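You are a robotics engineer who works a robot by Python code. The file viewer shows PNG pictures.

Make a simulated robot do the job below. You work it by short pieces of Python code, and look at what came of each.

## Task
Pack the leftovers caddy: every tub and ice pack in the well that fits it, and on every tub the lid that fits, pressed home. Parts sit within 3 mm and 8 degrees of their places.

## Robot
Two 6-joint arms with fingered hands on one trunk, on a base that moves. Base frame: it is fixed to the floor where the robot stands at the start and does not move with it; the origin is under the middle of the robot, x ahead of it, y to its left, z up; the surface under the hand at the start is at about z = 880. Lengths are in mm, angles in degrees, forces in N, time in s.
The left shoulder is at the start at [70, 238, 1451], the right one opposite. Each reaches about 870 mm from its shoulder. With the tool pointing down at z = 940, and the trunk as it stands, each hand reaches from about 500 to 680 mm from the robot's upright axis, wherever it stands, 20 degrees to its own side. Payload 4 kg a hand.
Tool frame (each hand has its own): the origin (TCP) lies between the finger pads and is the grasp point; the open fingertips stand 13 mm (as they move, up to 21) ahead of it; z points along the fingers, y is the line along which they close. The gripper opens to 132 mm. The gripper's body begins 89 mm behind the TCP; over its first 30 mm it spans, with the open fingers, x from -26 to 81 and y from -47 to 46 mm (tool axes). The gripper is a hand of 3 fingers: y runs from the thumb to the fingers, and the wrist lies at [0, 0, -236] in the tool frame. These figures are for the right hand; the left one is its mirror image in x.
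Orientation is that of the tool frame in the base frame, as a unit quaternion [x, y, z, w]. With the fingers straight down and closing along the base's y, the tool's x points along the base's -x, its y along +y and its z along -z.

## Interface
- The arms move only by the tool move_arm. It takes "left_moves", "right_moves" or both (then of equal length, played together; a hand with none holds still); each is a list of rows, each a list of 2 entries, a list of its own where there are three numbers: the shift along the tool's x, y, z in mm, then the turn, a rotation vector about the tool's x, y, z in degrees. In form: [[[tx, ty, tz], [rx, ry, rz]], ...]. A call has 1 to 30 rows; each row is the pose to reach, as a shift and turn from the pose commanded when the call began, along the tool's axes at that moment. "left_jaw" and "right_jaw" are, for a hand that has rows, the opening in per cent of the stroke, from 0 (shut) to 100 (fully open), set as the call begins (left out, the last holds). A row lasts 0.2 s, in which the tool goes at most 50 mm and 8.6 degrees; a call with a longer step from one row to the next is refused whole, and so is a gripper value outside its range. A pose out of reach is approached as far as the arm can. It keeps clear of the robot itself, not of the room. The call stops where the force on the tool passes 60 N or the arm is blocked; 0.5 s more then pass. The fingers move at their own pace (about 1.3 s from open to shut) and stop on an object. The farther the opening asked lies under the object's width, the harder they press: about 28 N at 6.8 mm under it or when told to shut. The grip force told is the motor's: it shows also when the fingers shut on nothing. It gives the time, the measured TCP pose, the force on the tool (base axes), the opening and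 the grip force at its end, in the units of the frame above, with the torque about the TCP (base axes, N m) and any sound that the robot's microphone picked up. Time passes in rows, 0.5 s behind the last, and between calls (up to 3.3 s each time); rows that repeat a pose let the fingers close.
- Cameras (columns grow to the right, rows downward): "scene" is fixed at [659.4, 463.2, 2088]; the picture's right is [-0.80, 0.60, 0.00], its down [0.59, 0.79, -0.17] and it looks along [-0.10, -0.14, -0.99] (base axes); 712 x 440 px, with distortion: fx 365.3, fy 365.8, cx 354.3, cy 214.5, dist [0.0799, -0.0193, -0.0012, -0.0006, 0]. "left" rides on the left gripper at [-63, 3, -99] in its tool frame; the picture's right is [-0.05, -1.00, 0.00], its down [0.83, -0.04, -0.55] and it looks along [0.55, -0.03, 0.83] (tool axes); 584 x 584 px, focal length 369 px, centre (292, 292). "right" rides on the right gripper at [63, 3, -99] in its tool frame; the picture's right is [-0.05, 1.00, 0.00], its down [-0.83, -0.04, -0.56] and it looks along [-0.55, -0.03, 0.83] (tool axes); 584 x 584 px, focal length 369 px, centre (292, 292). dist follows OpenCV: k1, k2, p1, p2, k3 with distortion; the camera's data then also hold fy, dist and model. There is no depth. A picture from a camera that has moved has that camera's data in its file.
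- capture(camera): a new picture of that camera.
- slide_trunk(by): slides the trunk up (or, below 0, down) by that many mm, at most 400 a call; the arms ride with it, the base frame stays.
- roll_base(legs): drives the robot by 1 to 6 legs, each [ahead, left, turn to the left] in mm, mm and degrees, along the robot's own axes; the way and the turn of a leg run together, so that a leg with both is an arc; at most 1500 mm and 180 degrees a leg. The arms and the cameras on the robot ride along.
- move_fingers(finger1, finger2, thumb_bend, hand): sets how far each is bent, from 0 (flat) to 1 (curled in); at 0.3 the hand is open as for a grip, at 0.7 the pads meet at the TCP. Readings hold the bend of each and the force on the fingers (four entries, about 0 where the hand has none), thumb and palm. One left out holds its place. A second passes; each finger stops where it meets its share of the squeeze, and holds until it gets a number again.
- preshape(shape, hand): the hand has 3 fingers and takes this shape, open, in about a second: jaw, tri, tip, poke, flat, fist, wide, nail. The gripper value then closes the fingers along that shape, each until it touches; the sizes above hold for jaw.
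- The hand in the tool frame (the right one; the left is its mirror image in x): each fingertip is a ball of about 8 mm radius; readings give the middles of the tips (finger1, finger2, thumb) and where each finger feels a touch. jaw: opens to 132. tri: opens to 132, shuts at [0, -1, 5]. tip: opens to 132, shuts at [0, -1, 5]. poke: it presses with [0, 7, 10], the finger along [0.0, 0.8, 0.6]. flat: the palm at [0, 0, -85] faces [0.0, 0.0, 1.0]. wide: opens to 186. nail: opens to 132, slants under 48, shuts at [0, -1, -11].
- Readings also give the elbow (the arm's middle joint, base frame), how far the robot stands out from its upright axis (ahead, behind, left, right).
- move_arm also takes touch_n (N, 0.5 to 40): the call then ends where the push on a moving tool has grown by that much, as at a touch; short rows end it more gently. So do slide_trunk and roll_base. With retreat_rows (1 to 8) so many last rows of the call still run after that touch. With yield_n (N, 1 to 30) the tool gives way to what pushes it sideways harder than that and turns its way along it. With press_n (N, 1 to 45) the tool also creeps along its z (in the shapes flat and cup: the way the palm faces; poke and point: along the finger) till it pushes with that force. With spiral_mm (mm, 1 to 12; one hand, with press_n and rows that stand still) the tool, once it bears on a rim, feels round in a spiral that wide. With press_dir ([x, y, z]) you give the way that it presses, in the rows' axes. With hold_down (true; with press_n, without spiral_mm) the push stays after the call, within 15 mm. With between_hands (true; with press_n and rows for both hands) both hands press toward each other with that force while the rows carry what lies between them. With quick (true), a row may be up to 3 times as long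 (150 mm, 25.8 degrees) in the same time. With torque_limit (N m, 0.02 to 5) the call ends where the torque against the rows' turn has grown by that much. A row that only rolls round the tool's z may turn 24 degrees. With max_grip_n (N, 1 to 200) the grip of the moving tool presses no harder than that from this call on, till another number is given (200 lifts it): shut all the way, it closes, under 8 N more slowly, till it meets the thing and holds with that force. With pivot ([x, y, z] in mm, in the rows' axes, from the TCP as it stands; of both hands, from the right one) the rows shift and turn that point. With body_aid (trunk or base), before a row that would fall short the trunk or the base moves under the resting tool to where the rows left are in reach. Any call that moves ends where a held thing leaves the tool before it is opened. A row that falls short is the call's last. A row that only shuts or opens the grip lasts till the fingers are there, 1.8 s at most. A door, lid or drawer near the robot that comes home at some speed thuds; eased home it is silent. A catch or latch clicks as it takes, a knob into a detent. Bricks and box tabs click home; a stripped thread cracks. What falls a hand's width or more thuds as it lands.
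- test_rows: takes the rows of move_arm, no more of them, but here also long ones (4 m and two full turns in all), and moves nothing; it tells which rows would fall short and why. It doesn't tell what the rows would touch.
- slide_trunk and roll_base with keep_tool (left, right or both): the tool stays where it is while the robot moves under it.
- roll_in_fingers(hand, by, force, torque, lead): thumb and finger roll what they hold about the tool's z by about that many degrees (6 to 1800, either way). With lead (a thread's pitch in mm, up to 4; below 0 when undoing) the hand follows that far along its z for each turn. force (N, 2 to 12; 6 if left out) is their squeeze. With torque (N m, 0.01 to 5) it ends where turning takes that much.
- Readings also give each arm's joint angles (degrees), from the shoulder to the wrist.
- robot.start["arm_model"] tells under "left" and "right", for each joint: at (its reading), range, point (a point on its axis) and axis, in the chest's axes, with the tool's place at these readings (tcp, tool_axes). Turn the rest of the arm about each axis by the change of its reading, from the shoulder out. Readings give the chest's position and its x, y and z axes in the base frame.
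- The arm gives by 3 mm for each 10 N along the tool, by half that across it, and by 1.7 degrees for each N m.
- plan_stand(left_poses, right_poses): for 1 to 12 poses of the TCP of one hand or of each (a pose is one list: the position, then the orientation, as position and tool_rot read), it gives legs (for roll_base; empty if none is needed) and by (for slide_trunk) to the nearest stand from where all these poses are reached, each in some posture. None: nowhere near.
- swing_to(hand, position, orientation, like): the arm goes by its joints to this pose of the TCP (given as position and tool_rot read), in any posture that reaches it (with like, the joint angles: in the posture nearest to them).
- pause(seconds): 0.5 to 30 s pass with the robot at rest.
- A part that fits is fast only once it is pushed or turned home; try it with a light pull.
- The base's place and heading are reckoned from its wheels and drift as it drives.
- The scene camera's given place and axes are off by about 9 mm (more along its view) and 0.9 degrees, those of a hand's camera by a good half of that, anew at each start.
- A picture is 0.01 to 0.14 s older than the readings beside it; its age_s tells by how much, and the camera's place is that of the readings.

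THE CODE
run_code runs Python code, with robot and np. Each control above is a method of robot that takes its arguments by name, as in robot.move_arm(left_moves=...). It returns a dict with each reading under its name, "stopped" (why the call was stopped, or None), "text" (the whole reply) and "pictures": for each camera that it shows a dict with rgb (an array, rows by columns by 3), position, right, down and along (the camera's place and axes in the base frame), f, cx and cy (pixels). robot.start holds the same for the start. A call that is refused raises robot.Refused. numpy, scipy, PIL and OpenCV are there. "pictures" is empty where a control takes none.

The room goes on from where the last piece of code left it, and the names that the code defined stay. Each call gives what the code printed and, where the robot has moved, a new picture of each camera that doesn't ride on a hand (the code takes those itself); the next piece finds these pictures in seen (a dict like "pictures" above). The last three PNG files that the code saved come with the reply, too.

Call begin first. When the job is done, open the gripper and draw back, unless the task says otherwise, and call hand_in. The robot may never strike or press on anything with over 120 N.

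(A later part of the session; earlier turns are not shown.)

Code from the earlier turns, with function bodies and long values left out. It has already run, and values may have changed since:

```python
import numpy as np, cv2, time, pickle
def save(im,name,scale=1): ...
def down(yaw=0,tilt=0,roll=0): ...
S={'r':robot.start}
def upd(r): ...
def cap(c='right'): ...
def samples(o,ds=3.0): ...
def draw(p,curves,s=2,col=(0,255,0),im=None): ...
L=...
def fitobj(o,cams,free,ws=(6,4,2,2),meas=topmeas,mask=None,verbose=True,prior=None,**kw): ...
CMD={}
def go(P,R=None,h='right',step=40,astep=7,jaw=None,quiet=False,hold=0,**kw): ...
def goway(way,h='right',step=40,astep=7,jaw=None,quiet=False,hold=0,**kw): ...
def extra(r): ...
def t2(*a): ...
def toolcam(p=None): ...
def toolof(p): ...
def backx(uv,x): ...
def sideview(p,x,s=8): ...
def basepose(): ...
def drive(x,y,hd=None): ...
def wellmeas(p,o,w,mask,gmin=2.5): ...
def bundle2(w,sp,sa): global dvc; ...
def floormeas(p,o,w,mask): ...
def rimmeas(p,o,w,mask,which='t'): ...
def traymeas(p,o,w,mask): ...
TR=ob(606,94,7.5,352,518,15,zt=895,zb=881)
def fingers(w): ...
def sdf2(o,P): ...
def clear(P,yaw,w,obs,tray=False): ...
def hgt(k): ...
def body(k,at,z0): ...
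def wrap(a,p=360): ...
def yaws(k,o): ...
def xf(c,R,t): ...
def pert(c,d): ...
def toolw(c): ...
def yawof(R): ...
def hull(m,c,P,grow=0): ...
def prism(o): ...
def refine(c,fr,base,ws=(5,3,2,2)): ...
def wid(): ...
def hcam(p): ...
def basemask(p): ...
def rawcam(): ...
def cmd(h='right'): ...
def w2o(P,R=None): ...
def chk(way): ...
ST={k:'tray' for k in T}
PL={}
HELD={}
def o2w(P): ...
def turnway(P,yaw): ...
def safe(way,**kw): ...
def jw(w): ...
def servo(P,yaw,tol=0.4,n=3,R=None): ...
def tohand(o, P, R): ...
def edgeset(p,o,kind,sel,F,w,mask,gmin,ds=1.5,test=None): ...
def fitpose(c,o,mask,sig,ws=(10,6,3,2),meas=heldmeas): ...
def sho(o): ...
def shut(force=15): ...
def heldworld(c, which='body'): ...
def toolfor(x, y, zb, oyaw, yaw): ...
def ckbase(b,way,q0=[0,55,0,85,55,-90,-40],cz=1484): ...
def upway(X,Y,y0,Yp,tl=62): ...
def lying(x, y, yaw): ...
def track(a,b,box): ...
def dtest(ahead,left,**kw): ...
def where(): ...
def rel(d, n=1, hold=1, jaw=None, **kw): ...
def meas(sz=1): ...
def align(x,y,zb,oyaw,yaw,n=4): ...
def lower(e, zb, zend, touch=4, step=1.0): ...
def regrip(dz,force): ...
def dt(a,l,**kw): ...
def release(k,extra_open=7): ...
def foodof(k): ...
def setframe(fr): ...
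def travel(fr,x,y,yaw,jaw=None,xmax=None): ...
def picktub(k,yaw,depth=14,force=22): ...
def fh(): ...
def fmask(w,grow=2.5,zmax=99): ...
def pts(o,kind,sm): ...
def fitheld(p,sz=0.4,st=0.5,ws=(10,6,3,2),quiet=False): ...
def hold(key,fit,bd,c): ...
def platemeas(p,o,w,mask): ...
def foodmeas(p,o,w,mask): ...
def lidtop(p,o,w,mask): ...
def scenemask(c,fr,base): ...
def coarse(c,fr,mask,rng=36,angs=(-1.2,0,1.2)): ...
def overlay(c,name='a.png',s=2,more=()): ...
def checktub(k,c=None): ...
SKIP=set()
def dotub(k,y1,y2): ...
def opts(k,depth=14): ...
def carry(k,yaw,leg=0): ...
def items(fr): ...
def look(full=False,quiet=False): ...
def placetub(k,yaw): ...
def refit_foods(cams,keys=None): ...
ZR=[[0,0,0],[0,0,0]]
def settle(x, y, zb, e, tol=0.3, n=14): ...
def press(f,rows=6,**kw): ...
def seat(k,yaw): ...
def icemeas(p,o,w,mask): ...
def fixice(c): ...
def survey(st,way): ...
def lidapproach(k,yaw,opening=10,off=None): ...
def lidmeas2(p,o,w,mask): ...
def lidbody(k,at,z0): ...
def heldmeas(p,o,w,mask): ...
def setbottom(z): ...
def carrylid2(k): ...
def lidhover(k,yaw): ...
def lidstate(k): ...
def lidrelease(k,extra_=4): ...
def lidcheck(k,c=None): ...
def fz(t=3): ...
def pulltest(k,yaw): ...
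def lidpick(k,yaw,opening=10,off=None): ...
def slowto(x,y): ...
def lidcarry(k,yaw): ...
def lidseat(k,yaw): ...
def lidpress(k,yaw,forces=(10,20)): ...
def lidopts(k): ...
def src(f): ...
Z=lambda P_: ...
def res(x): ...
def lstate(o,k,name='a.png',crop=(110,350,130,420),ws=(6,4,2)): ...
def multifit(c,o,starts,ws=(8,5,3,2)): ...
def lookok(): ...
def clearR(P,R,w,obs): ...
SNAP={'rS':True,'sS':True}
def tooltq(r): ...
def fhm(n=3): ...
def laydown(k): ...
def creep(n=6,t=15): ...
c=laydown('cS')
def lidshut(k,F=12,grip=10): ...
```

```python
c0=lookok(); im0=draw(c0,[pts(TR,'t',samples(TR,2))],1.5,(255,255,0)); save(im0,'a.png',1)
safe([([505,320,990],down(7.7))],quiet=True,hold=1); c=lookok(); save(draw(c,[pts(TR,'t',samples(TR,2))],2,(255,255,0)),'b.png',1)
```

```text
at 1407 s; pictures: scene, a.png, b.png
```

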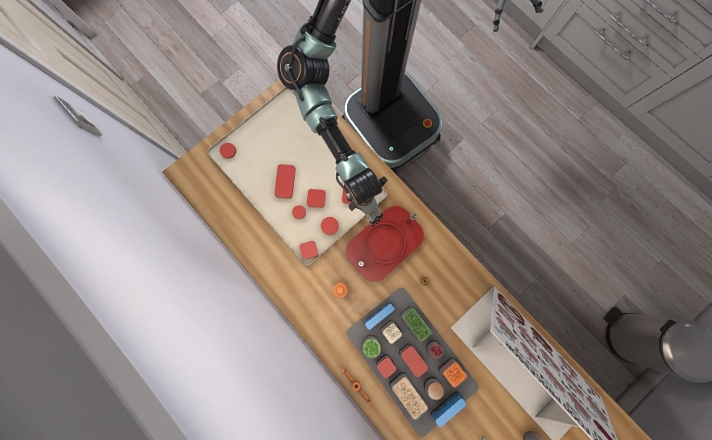

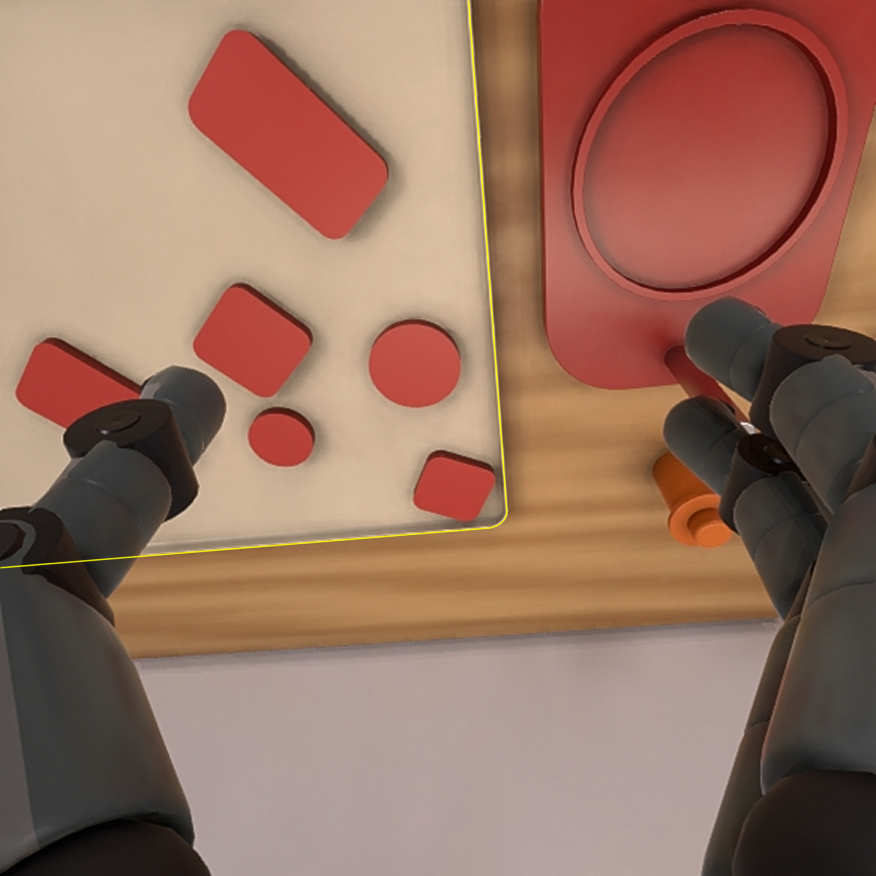

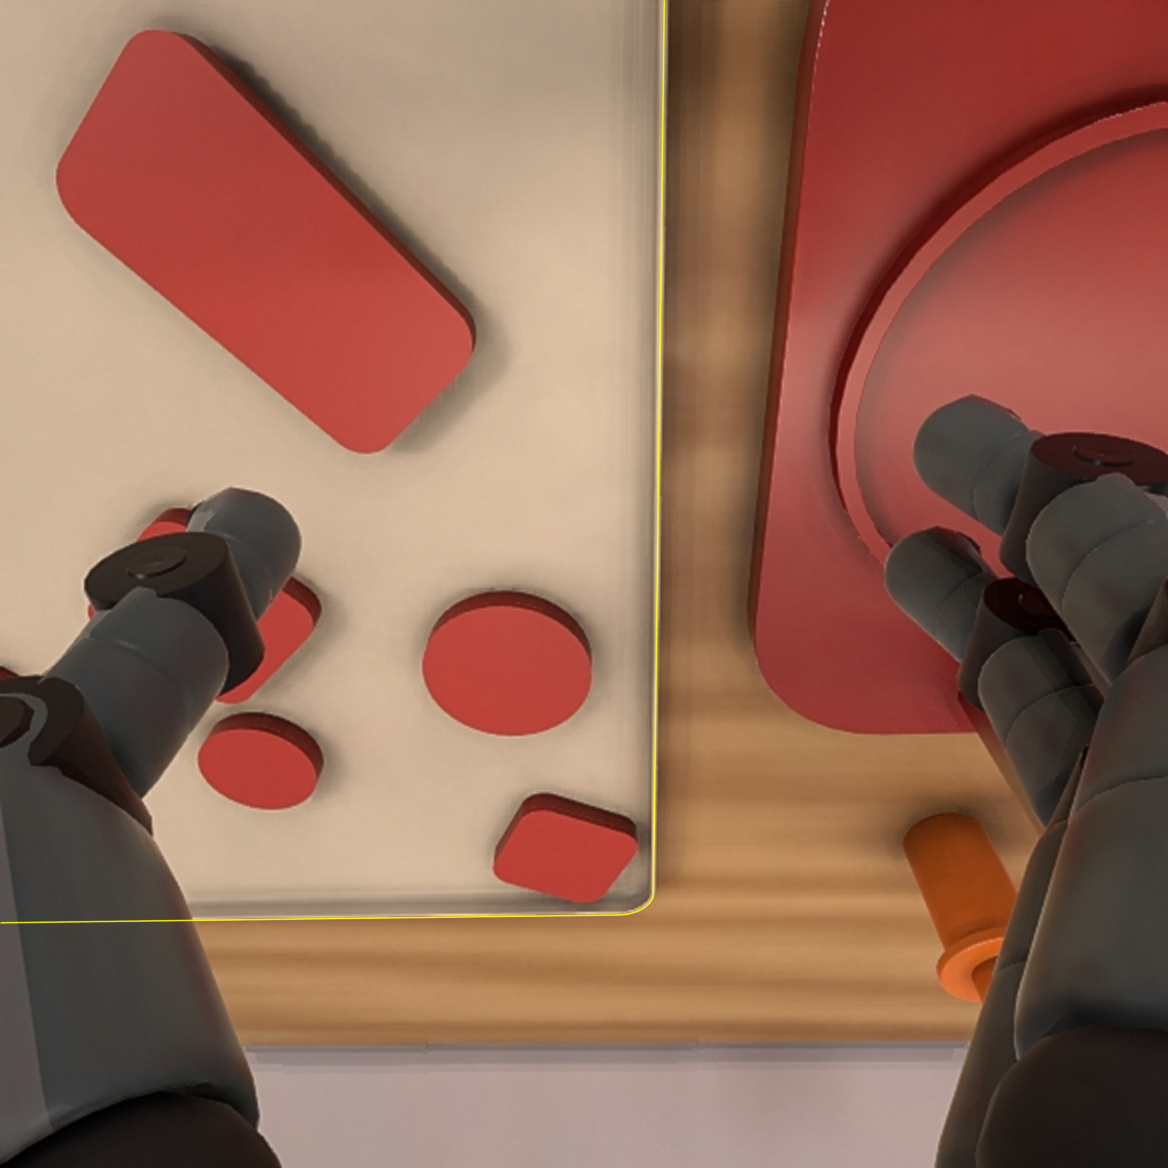

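```python
lidpick('cS',30)
t0=S['r']['time_s']; lidcarry('cS',45); print('carry time',S['r']['time_s']-t0); c=lookok(); overlay(c)
```

```text
base [135.5, -251.8, 79.7] stop None
look n 313 med 0.19 sd 0.29 tool [ 668.62  211.5  1112.19] yaw 29.86 tilt [0.01 0.03] shift [3.06 1.35 0.31] 0.03 
  lid (55, 0.26610827168827417) x 674.44 y 205.06 zt 892.61 yaw 0.00 tx 0.00 ty 0.00
  hover err [ 2.01 -0.39 -0.71] [0.03 0.17]
  low err [-0.08  0.95  2.8 ] False
  press 2.5 F [-0.7, -1.3, 3.9] T [-0.1, -0.02, 0.02] z 898.4
  down [-0.32  0.46 -0.99] [0.3, 0.6, 0.1, 0.0, 3.3, 0.0]
  press 12 F [-0.3, -1.6, 11.5] T [-0.27, -0.01, -0.06] z 898.5
   tool torque/force [0.26 0.07 0.06] [  0.73  -1.36 -11.51] [2.6, 0.0, 0.0, 0.0, 8.7, 0.0]
   rolled [0.66 0.6 ] [-0.4  -0.05 -0.01] [  0.35  -0.85 -11.71] [4.7, 6.9, 0.0, 0.1, 0.0, 0.0]
   rolled [-0.7 -0.4] [0.14 0.07 0.02] [  0.54   0.09 -11.7 ] [3.6, 1.3, 0.1, 0.0, 6.4, 0.0]
  shut 39.6 [5.4, 6.1, 0.1, 0.1, 14.2, 0.0] [[11.3, 20.9, 5.0], [-12.2, 21.6, 4.8], [0.9, -33.4, 4.7]] [ 0.17 -0.01  0.02] [ -0.63  -1.   -11.6 ]
    held x 1.19 y -4.36 zt -5.24 yaw -30.04 tx -0.16 ty 0.11 n 50 med 0.06 39.6 [5.4, 6.1] 14.2
    held x 1.11 y -4.08 zt -5.43 yaw -30.04 tx -0.13 ty -0.22 n 50 med 0.05 38.4 [4.3, 4.8] 9.0
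  drove to [495.09 284.89 907.71] base [-21.8, -137.5, 80.0]
    held x 1.02 y -3.99 zt -5.45 yaw -30.04 tx -0.08 ty -0.23 n 35 med 0.05 38.4 [4.3, 5.0] 9.0
  drove to [497.45 526.51 938.14] base [34.0, 107.7, 80.0]
    held x 1.15 y -4.04 zt -5.85 yaw -30.04 tx 0.93 ty -0.71 n 40 med 0.10 38.2 [4.2, 4.9] 8.6
  drove to [581.61 686.9  969.53] base [148.8, 244.9, 80.2]
    held x 0.92 y -4.09 zt -5.54 yaw -30.04 tx 1.17 ty -1.32 n 33 med 0.07 38.6 [4.1, 5.4] 8.7
look n 424 med 0.20 sd 0.06 tool [575.21 699.53 968.8 ] yaw 45.52 tilt [-0.17 -0.07] shift [-6.4  12.63 -0.73] 0.39 
  drove to [557.42 779.68 968.47] base [147.9, 327.6, 79.9]
    held x 1.04 y -4.13 zt -5.68 yaw -30.04 tx 1.25 ty -1.50 n 31 med 0.08 38.6 [3.9, 5.5] 8.6
look n 347 med 0.13 sd 0.06 tool [558.18 781.13 968.86] yaw 45.49 tilt [-0.16 -0.1 ] shift [0.76 1.45 0.39] -0.01 
carry time 20.09999999999991
at 1447 s; pictures: scene, b.png, a.png
```

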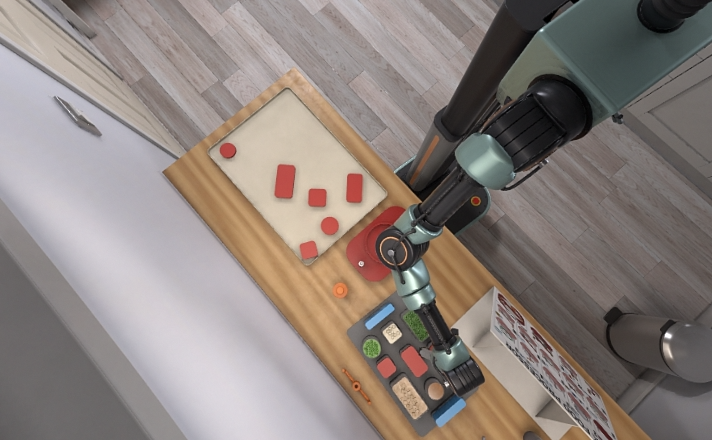

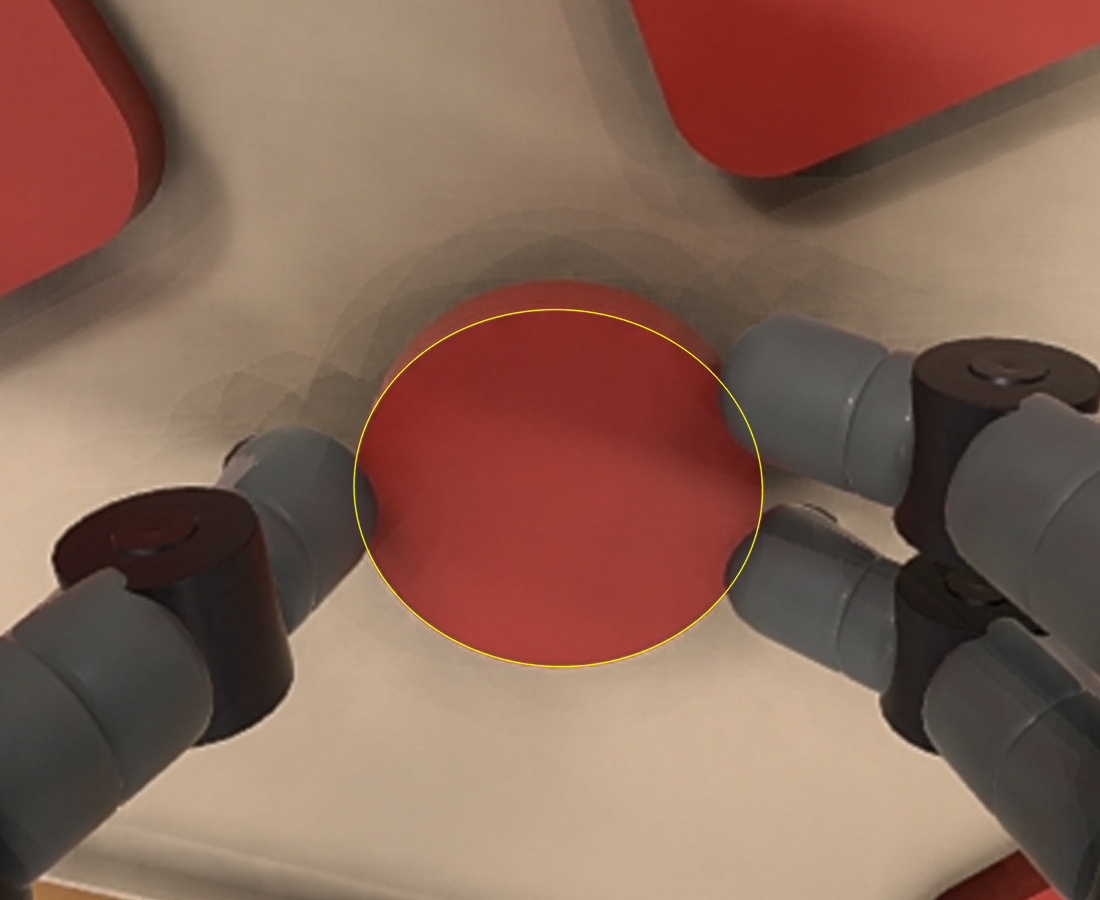

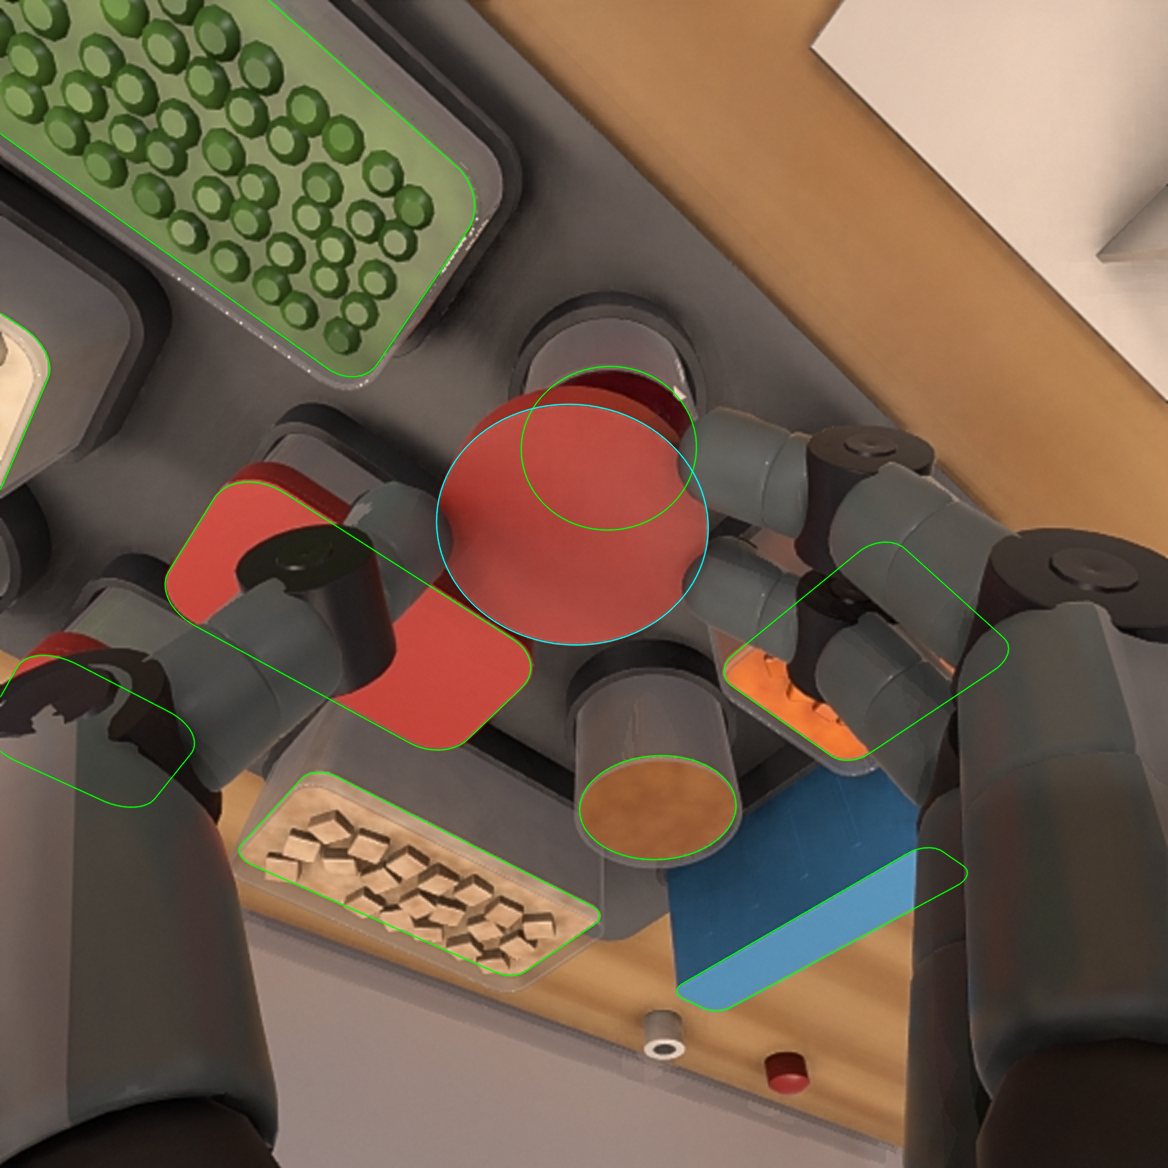

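```python
HELD['ref']=dict(HELD['fit']); fhm(); lidseat('cS',45)
```

```text
t 1447 [ 1.05 -4.13 -5.79  1.31 -1.74] 38.6 [3.9, 5.5, 0.0, 0.1, 8.6, 0.1] [[11.3, 20.9, 5.0], [-11.5, 22.2, 4.7], [0.9, -33.4, 4.7]]
  above [-1.37 -1.1   0.11]
  align [ 0.59  0.53 -0.13] yaw 0.00 tilt [0.11 0.05]
  sample [-0.12 -0.8  -0.25] mean [-0.06 -0.4   0.17]
  sample [ 0.02 -0.77 -0.3 ] mean [ 0.01 -0.26 -0.5 ]
  settled after 7 [-0.06 -0.04 -0.25]
  press 2.5 F [0.2, -0.6, -0.3] T [0.01, -0.01, 0.0] z 937.3
  lid rel rim [ 0.25 -0.39 -6.35] yaw 0.00 tilt [0.28 0.37] | in hand x 1.19 y -4.12 zt -5.94 yaw -30.04 tx 1.28 ty -0.96 50 0.07 [4.1, 4.8, 0.0, 0.0, 8.2, 0.1]
  press 5 F [-0.1, -0.5, 4.0] T [0.02, 0.03, 0.01] z 935.9
  lid rel rim [-0.01  0.11 -6.53] yaw 0.00 tilt [-0.25  0.59] | in hand x 1.18 y -4.05 zt -4.52 yaw -30.04 tx 0.66 ty -1.06 50 0.07 [4.9, 5.3, 0.0, 0.0, 10.2, 0.1]
   > heard: snap
  opened 60.8 [0.0, 0.0, 0.0, 0.0, 0.0, 0.0]
  lid cS rel tub 0.02 0.72 top over rim 2.75 yaw 0.00 tilt -0.83 0.03 63 0.08 0.38
  press 10 F [-0.4, -0.6, 10.0] T [-0.03, 0.04, 0.03] z 946.4
  press 20 F [-0.7, -2.2, 20.9] T [-0.06, 0.05, -0.02] z 945.8
  lid cS rel tub -0.42 0.52 top over rim 2.65 yaw 0.00 tilt -0.95 0.34 63 0.05 0.39
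at 1474 s; pictures: scene, a.png
```

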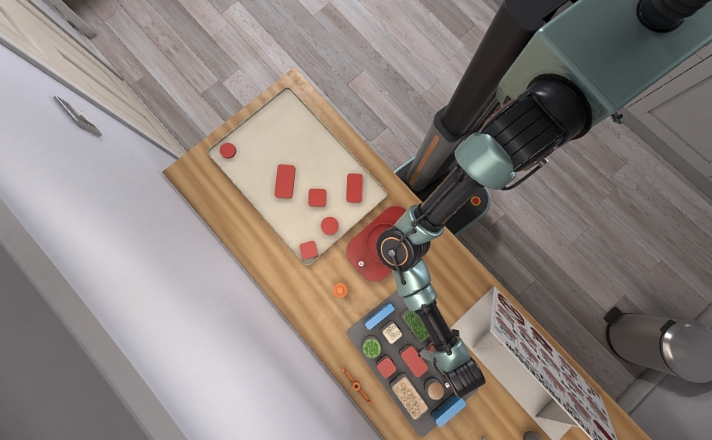

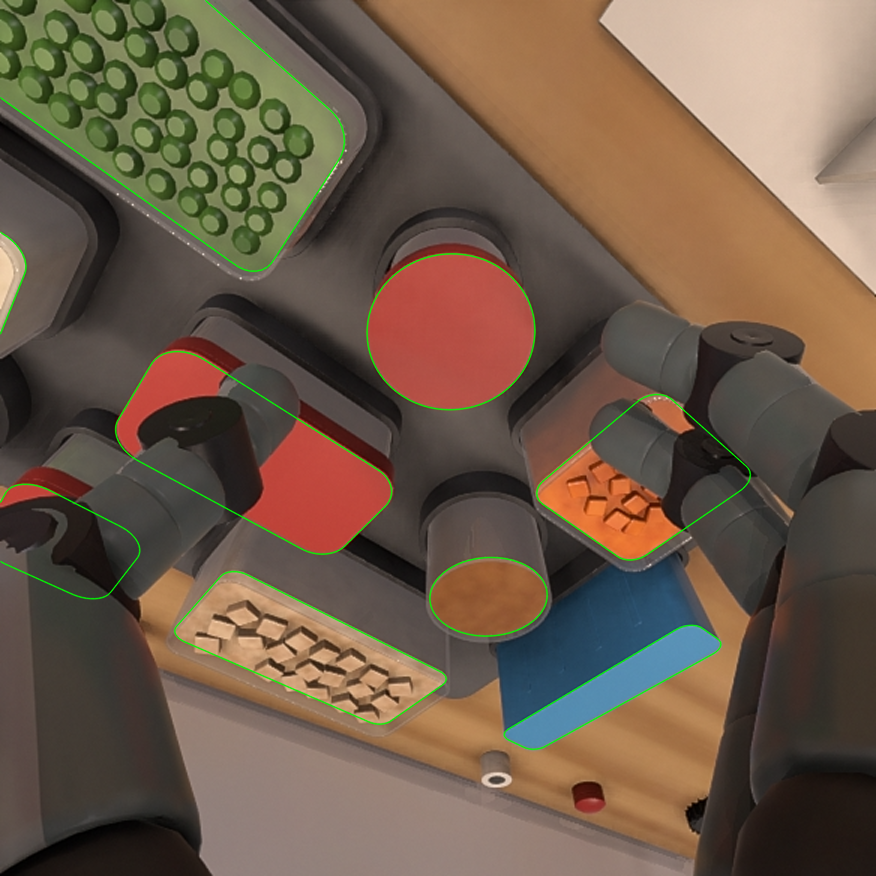

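```python
SNAP['cS']=True
ST['LrM']='moved'; ST['LsL']='moved'
c=travel('tray',560,215,30,jw(110)); c=lookok()
for k in ('rM','sL','cL','rL','sM'):
    o=L[k]; o0=dict(o); best=None
    for dx,dy,da in ([(0,0,0)] if ST['L'+k]=='tray' else [(dx,dy,da) for dx in (-12,-6,0) for dy in (-6,0,6,12) for da in (-8,0,8)]):
        q=dict(o0); q.update(x=o0['x']+dx,y=o0['y']+dy,yaw=o0['yaw']+da)
        try: n,med,sd=fitpose(c,q,fmask(wid(),1),dict(x=10,y=10,yaw=10),ws=(8,5,3,2),meas=lidmeas2)
        except Exception as e: continue
        if n>15 and (best is None or n*(med<0.5)-med>best[0]): best=(n*(med<0.5)-med,q,n,med)
    if best:
        print(k,best[2],round(best[3],2),[round(best[1][f]-o0[f],2) for f in ('x','y','yaw')])
        if ST['L'+k]!='tray': o.update(best[1]); ST['L'+k]='tray'
c=lookok(); overlay(c)
```

```text
base [27.6, -234.7, 79.8] stop None
look n 383 med 0.10 sd 0.24 tool [ 555.77  216.12 1112.03] yaw 30.25 tilt [-0.19 -0.16] shift [ 1.97 -6.16 -0.14] 0.23 
rM 56 0.03 [np.float64(-12.1), np.float64(2.27), np.float64(4.88)]
sL 99 0.47 [np.float64(-4.19), np.float64(0.18), np.float64(3.01)]
cL 86 0.89 [np.float64(0.69), np.float64(0.65), np.float64(0.0)]
rL 132 0.17 [np.float64(0.01), np.float64(-0.05), np.float64(0.21)]
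sM 60 0.1 [np.float64(-0.03), np.float64(0.03), np.float64(-1.16)]
at 1480 s; pictures: scene, a.png
```

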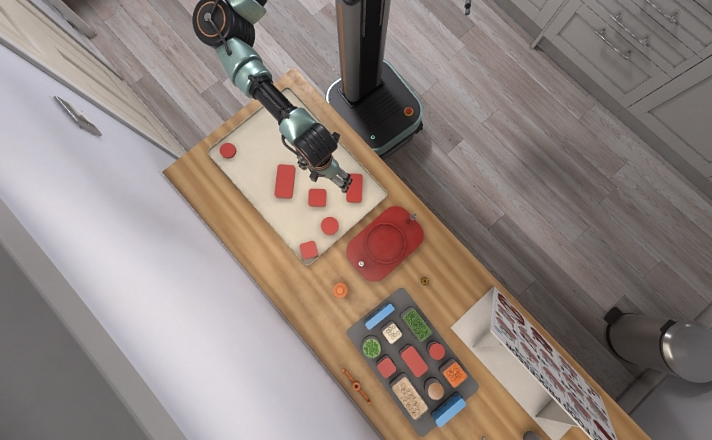

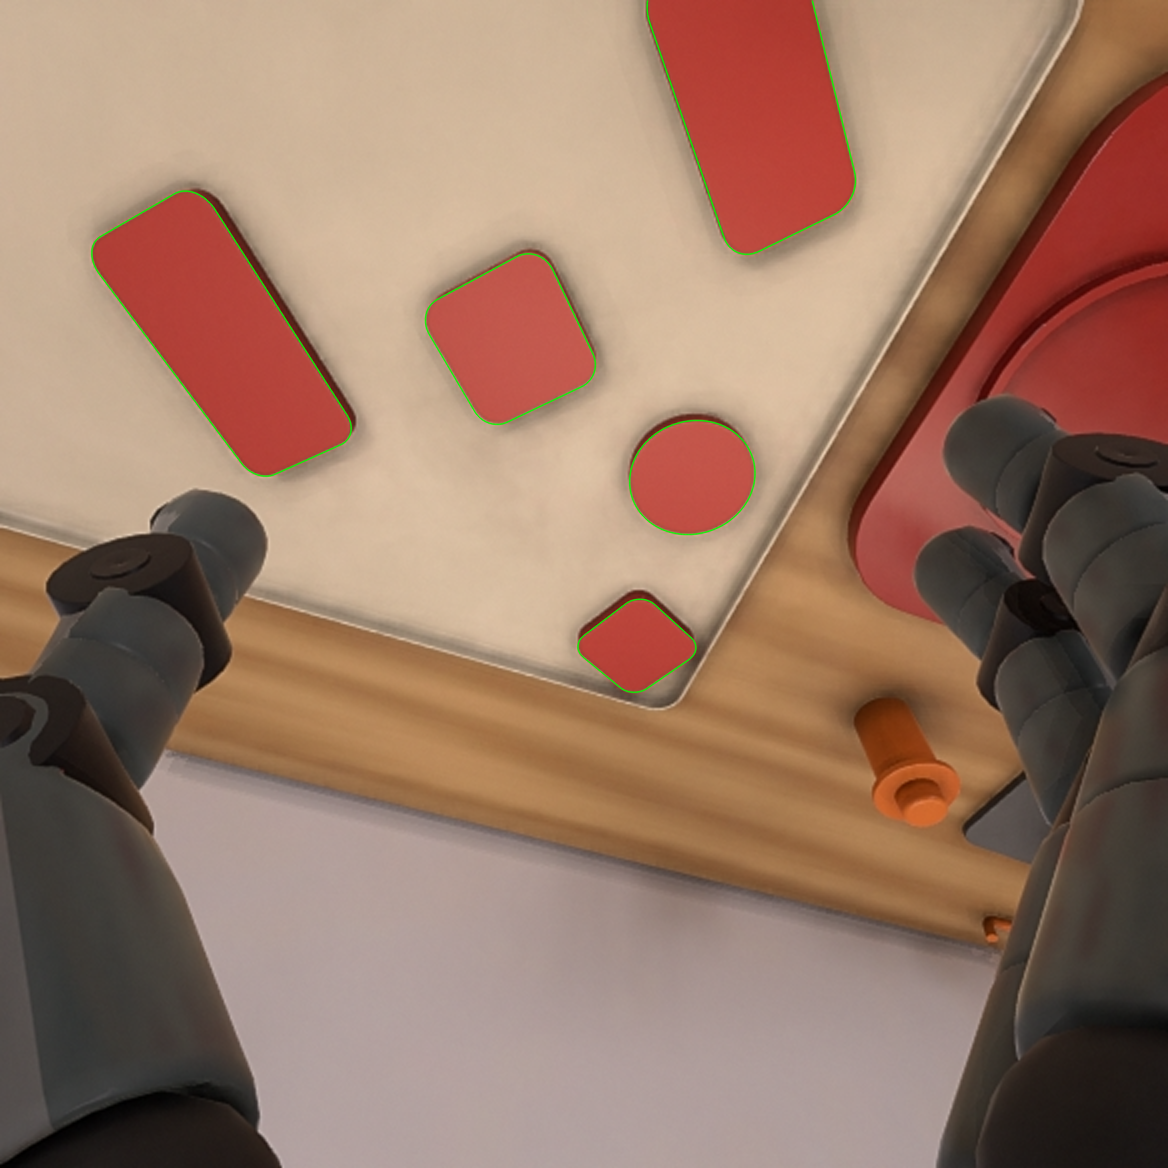

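```python
def lidshut(k,F=18,grip=10):
    o=L[k]
    r=upd(robot.move_arm(right_moves=[ZR]*9,right_jaw=0,max_grip_n=grip,press_n=2.5)); CMD.clear(); extra(r)
    print('  shut',r['right_grip_width'],r['right_finger forces'],r['right_fingertips'],*tooltq(r))
    c=rawcam()[1]; hold('L'+k,dict(o),dict(o),c); HELD.pop('ref')
    tp=np.array(r['right_fingertips']); HELD['fit']['y']=(tp[0,1]+tp[1,1])/4+tp[2,1]/2+(1.2 if o['round'] else 0); fh()
    r=press(F,10); print('   tool torque/force',*tooltq(r),r['right_finger forces']); fh()
    for i in range(2):
        tq=tooltq(r)[0][:2]-[0.03,0]
        if np.abs(tq).max()<0.09: break
        a=np.clip(tq*[0.8,2.5],-0.5,0.5); r=upd(robot.move_arm(right_moves=[[[0,0,0],[float(a[0]),float(a[1]),0]]]*5,press_n=F)); CMD.clear(); print('   rolled',a,*tooltq(r),r['right_finger forces']); fh()
    rel([0,0,8],n=4); fh(); rel([0,0,8],n=2); fh(); c=cap()
    save(draw(hcam(c),[pts(HELD['fit'],'t',samples(HELD['fit'],1))],2,(255,255,0)),'b.png',1)
    if HELD['fit']['zt']<-8: raise RuntimeError('lid grip')
    HELD['ref']=dict(HELD['fit'])
lidopts('rM'); lidpick('rM',L['rM']['yaw']); keepref=HELD.pop('ref'); creep(4,12)
```

```text
rM [(53.4, 21.0), (-126.6, 30.4)] place [(93, 8.4), (-87, 6.0)]
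base [-55.8, -186.8, 79.6] stop None
look n 389 med 0.13 sd 0.25 tool [ 468.34  247.71 1112.34] yaw 53.34 tilt [-0.08 -0.03] shift [-1.7  -0.95 -0.69] 0.15 
  lid (113, 0.12447372585525417) x 476.53 y 240.23 zt 892.61 yaw 53.46 tx 0.00 ty 0.00
  hover err [ 0.64  0.75 -0.03] [ 0.27 -0.15]
  hover err [0.37 0.05 0.37] [-0.15  0.15]
  low err [ 0.05 -0.1   1.88] False
  press 2.5 F [1.7, 0.3, 4.1] T [-0.03, 0.0, 0.01] z 897.6
  down [-0.24 -0.11 -1.18] [0.9, 0.7, 0.0, 0.1, 2.1, 0.0]
  shut 48.6 [5.0, 5.2, 0.0, 0.0, 12.9, 0.1] [[12.4, 30.8, 4.6], [-11.4, 30.4, 4.9], [-0.6, -33.5, 4.1]] [0.11 0.06 0.01] [ 1.64  0.01 -5.3 ]
    held x 0.76 y -1.09 zt -4.76 yaw -0.16 tx -0.46 ty -0.02 n 106 med 0.07 48.6 [5.0, 5.2] 12.9
  press 18 F [-1.9, -1.2, 17.8] T [-0.17, -0.09, -0.06] z 897.1
   tool torque/force [0.19 0.04 0.06] [  2.12   0.41 -17.81] [8.8, 8.0, 0.0, 0.1, 20.0, 0.0]
    held x 0.78 y -1.45 zt -4.43 yaw -0.17 tx -0.22 ty 0.28 n 110 med 0.06 49.4 [8.8, 8.0] 20.0
   rolled [0.13 0.11] [0.09 0.02 0.05] [  2.03  -0.61 -19.31] [9.7, 9.2, 0.1, 0.0, 18.8, 0.0]
    held x 0.79 y -1.54 zt -4.31 yaw -0.16 tx 0.04 ty 0.12 n 110 med 0.07 49.6 [9.7, 9.2] 18.8
    held x 0.82 y -1.63 zt -4.47 yaw -0.11 tx 0.09 ty -0.10 n 110 med 0.07 49.3 [4.6, 5.3] 11.5
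    held x 0.77 y -1.52 zt -5.14 yaw -0.12 tx 1.22 ty 0.05 n 111 med 0.09 49.0 [4.5, 4.5] 8.4
   t 1498 [ 0.77 -1.54 -5.14  1.32  0.04] 49.0 [4.5, 4.5, 0.0, 0.1, 8.4, 0.1] [[12.1, 31.3, 4.2], [-12.4, 31.0, 3.8], [-0.4, -34.2, 3.9]]
   t 1512 [ 0.78 -1.54 -5.16  1.37  0.05] 49.0 [4.5, 4.3, 0.1, 0.0, 8.5, 0.0] [[12.1, 31.3, 4.2], [-12.4, 31.0, 3.8], [-0.4, -34.2, 3.9]]
   t 1525 [ 0.77 -1.54 -5.2   1.46  0.04] 49.0 [4.4, 4.4, 0.0, 0.0, 8.4, 0.0] [[12.1, 31.3, 4.2], [-12.4, 31.0, 3.8], [-0.4, -34.2, 3.9]]
   t 1539 [ 0.78 -1.55 -5.24  1.55  0.04] 49.0 [4.4, 4.4, 0.0, 0.0, 8.4, 0.0] [[12.1, 31.3, 4.2], [-12.4, 31.0, 3.8], [-0.4, -34.2, 3.9]]
   t 1553 [ 0.77 -1.55 -5.29  1.61  0.02] 49.0 [4.4, 4.3, 0.0, 0.0, 8.3, 0.0] [[12.1, 31.3, 4.2], [-12.4, 31.0, 3.8], [-0.4, -34.2, 3.9]]
at 1553 s; pictures: scene, b.png
```

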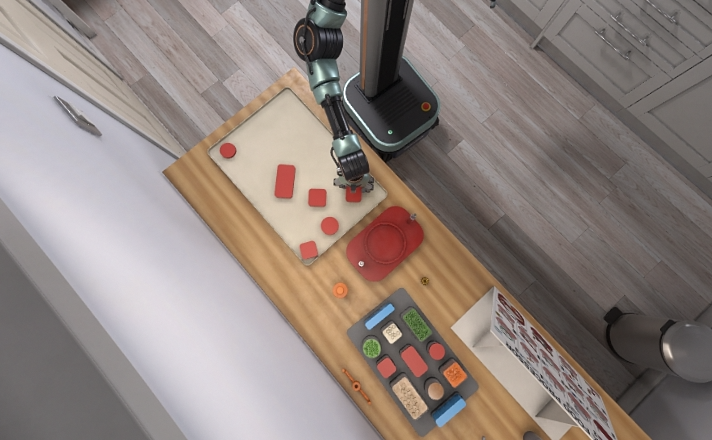

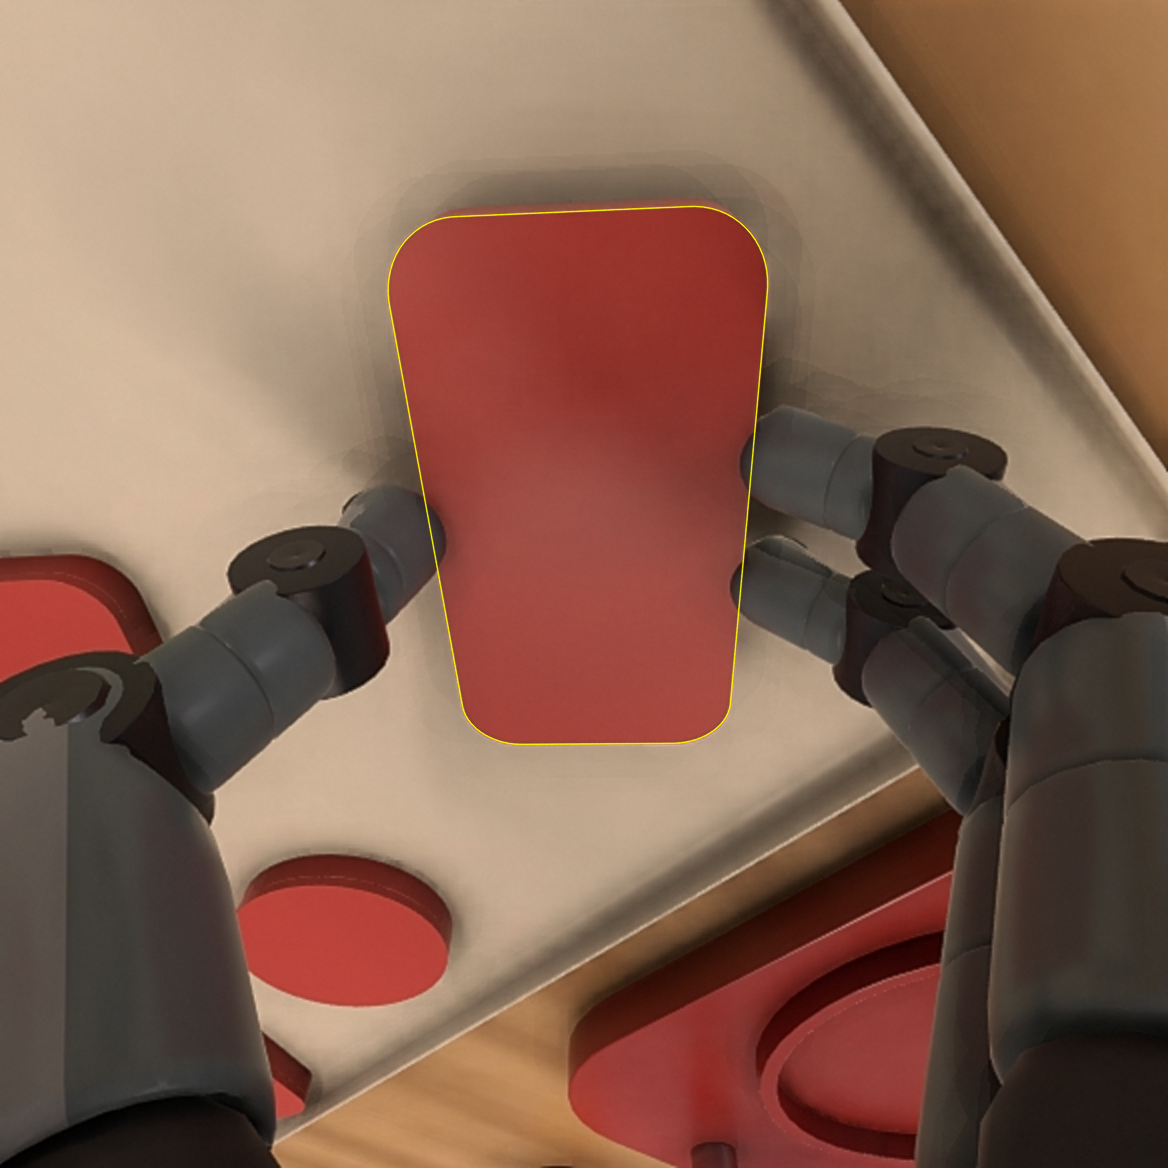

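```python
def setbottom(z):
    c=rawcam()[1]; B=heldworld(c)[0]; r=rel([0,0,z-B[2]],n=max(1,int(abs(z-B[2])/5)))
    if r['stopped']: raise RuntimeError(r['stopped'])
def lidmove(k,yaw):
    HELD['ref']=dict(HELD['fit']); setbottom(910); fh(); lidcarry(k,yaw); HELD['ref']=dict(HELD['fit'])
lidmove('rM',93); lidseat('rM',93)
```

```text
held x 0.77 y -1.56 zt -5.49 yaw -0.10 tx 1.73 ty -0.15 n 111 med 0.10 49.0 [4.3, 4.4] 8.3
  drove to [497.56 284.56 925.96] base [-29.7, -144.7, 79.6]
    held x 0.78 y -1.56 zt -5.56 yaw -0.15 tx 1.62 ty -0.20 n 84 med 0.07 48.8 [4.3, 4.3] 8.2
  drove to [500.85 538.89 937.58] base [34.6, 111.2, 79.7]
    held x 0.85 y -1.56 zt -5.47 yaw -0.19 tx 1.66 ty -0.05 n 81 med 0.07 48.8 [4.3, 4.3] 8.1
  drove to [560.68 677.33 969.03] base [123.6, 234.1, 79.8]
    held x 0.73 y -1.68 zt -5.43 yaw -0.16 tx 2.03 ty -0.10 n 94 med 0.05 49.0 [4.4, 4.3] 8.0
look n 412 med 0.11 sd 0.05 tool [556.21 686.85 968.47] yaw 92.84 tilt [-0.53 -0.5 ] shift [-4.47  9.52 -0.56] 0.26 
right P [732.4 539.  967.1] ypr [80.83  0.09 -1.88] F [-1.2, -0.4, 0.7] T [0.01, -0.02, 0.01] w 26.9 g 0.0 stop stopped in row 2 (right hand): the held thing left the tool; the commanded pose is now the measured one
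   > stopped in row 2 (right hand): the held thing left the tool; the commanded pose is now the measured one
Traceback (most recent call last):
  File "code123", line 6, in <module>
    lidmove('rM',93); lidseat('rM',93)
                      ~~~~~~~^^^^^^^^^
  File "code90", line 23, in lidhover
    p=PL[k]; P,R=toolfor(p['x'],p['y'],951,p['yaw'],yaw); safe([(P,R)],quiet=True,step=15,astep=4,hold=1); c,B,ya,up=meas(); print('  above',B-[p['x'],p['y'],951])
                                                          ~~~~^^^^^^^^^^^^^^^^^^^^^^^^^^^^^^^^^^^^^^^^^^^
RuntimeError: move ended early
at 1571 s; pictures: scene
```

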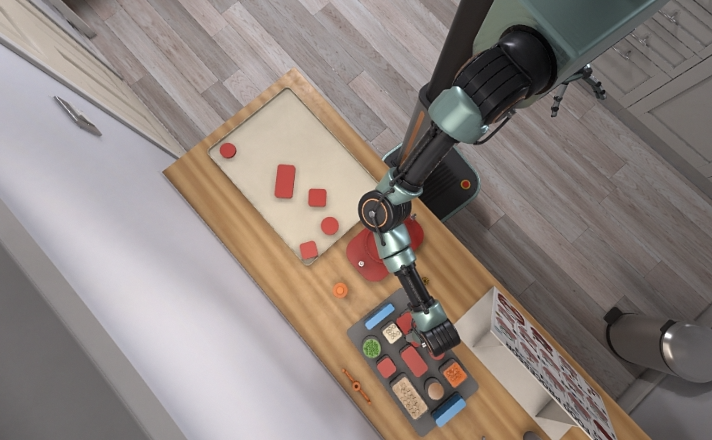

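```python
print([l for l in S['r']['text'].split('\n') if l.startswith(('right_','stopped','heard'))])
HB=dict(HELD); HELD.clear(); SKIP.add('rM'); CMD.clear()
r=upd(robot.pause(seconds=0.5)); extra(r); print(r['right_grip_width'],r['right_finger forces'],r['right_wrist_force'])
c=look(True); overlay(c); print(HB['fit'])
```

```text
['right_position: [732.4, 539.0, 967.1]', 'right_tool_rot: [-0.648, 0.761, -0.013, 0.01]', 'right_wrist_force: [-1.2, -0.4, 0.7]', 'right_ft_torque: [0.01, -0.02, 0.01]', 'right_grip_width: 26.9', 'right_finger_force: 0.0', 'right_shape: jaw', 'right_bend: [0.62, 0.63, 0.62]', 'right_finger forces: [0.0, 0.0, 0.1, 0.1, 0.0, 0.1]', 'right_fingertips: [[11.9, 19.8, 4.9], [-12.1, 20.4, 5.5], [0.2, -21.6, 3.9]]', 'right_joint angles: [1.8, 46.0, 0.0, 77.5, 44.5, -82.9, -100.0]', 'right_elbow: [601.7, 253.5, 1259.6]', 'stopped in row 2 (right hand): the held thing left the tool; the commanded pose is now the measured one']
0.0 [0.0, 0.0, 0.0, 0.0, 0.0, 0.0] [-0.6, 0.3, 0.5]
look n 378 med 0.13 sd 0.07 tool [559.71 690.14 966.73] yaw 93.36 tilt [ 1.79 -0.03] shift [-0.14 -0.61  1.08] -0.06 
{'x': np.float64(0.7295033007811261), 'y': np.float64(-1.678283552656813), 'yaw': np.float64(-0.15767077208990743), 'a': 97.38000000000001, 'b': 52.38, 'r': 10.8, 'round': False, 'zt': np.float64(-5.427854283125839), 'zb': np.float64(-14.340139782936035), 'tx': np.float64(2.0312762581145103), 'ty': np.float64(-0.09606800350419932)}
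at 1572 s; pictures: scene, a.png
```

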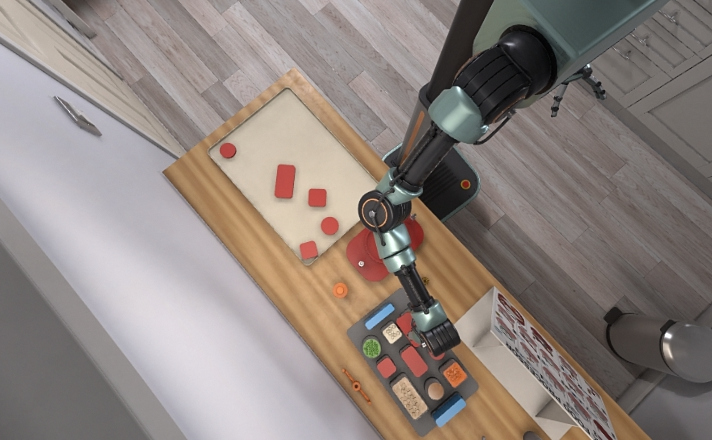

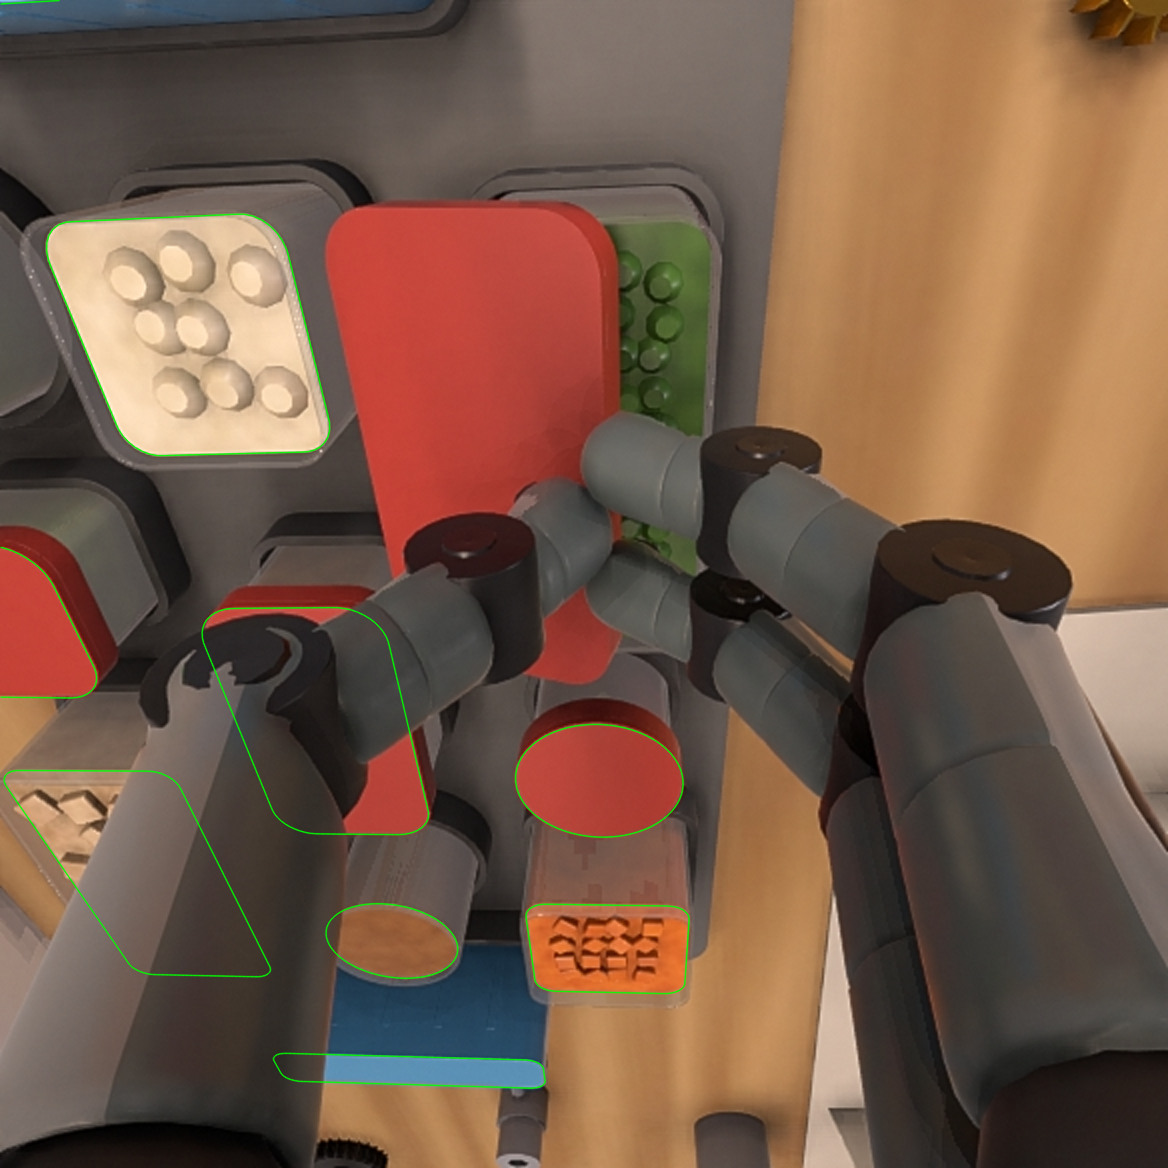

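```python
p=PL['rM']; print(p)
LO=lidbody('rM',dict(x=p['x']+20,y=p['y'],yaw=93),929)
out=multifit(c,LO,[dict(x=p['x']+dx,y=p['y']+dy,zt=p['zt']+z,tx=0,ty=ty,yaw=ya) for dx in (18,21,24) for dy in (-3,0) for ya in (91,95) for z,ty in ((3,16),(9,0))])
for t in out[:5]: print(t[2],round(t[3],2),sho(t[1]))
c=lstate(LO,'rM','a.png',crop=(80,370,130,400))
```

```text
{'x': np.float64(561.5432687291425), 'y': np.float64(692.930056102915), 'yaw': np.float64(93.19462441131493), 'a': 92, 'b': 47, 'r': 8, 'round': False, 'zb': 887.1, 'zt': 933.1}
69 0.06 x 583.36 y 693.90 zt 936.28 yaw 92.71 tx -1.05 ty 17.49
68 0.05 x 583.33 y 693.89 zt 936.38 yaw 92.63 tx -1.19 ty 17.53
68 0.05 x 583.31 y 693.89 zt 936.42 yaw 92.60 tx -1.23 ty 17.50
68 0.05 x 583.31 y 693.89 zt 936.42 yaw 92.61 tx -1.24 ty 17.51
68 0.05 x 583.33 y 693.89 zt 936.38 yaw 92.63 tx -1.19 ty 17.52
  lid rel [21.79  0.96  3.28] yaw -0.5 tilt -1.2 17.5 68 0.05 tool [559.72 690.14 966.74] [-0.6, 0.3, 0.5]
at 1572 s; pictures: a.png
```

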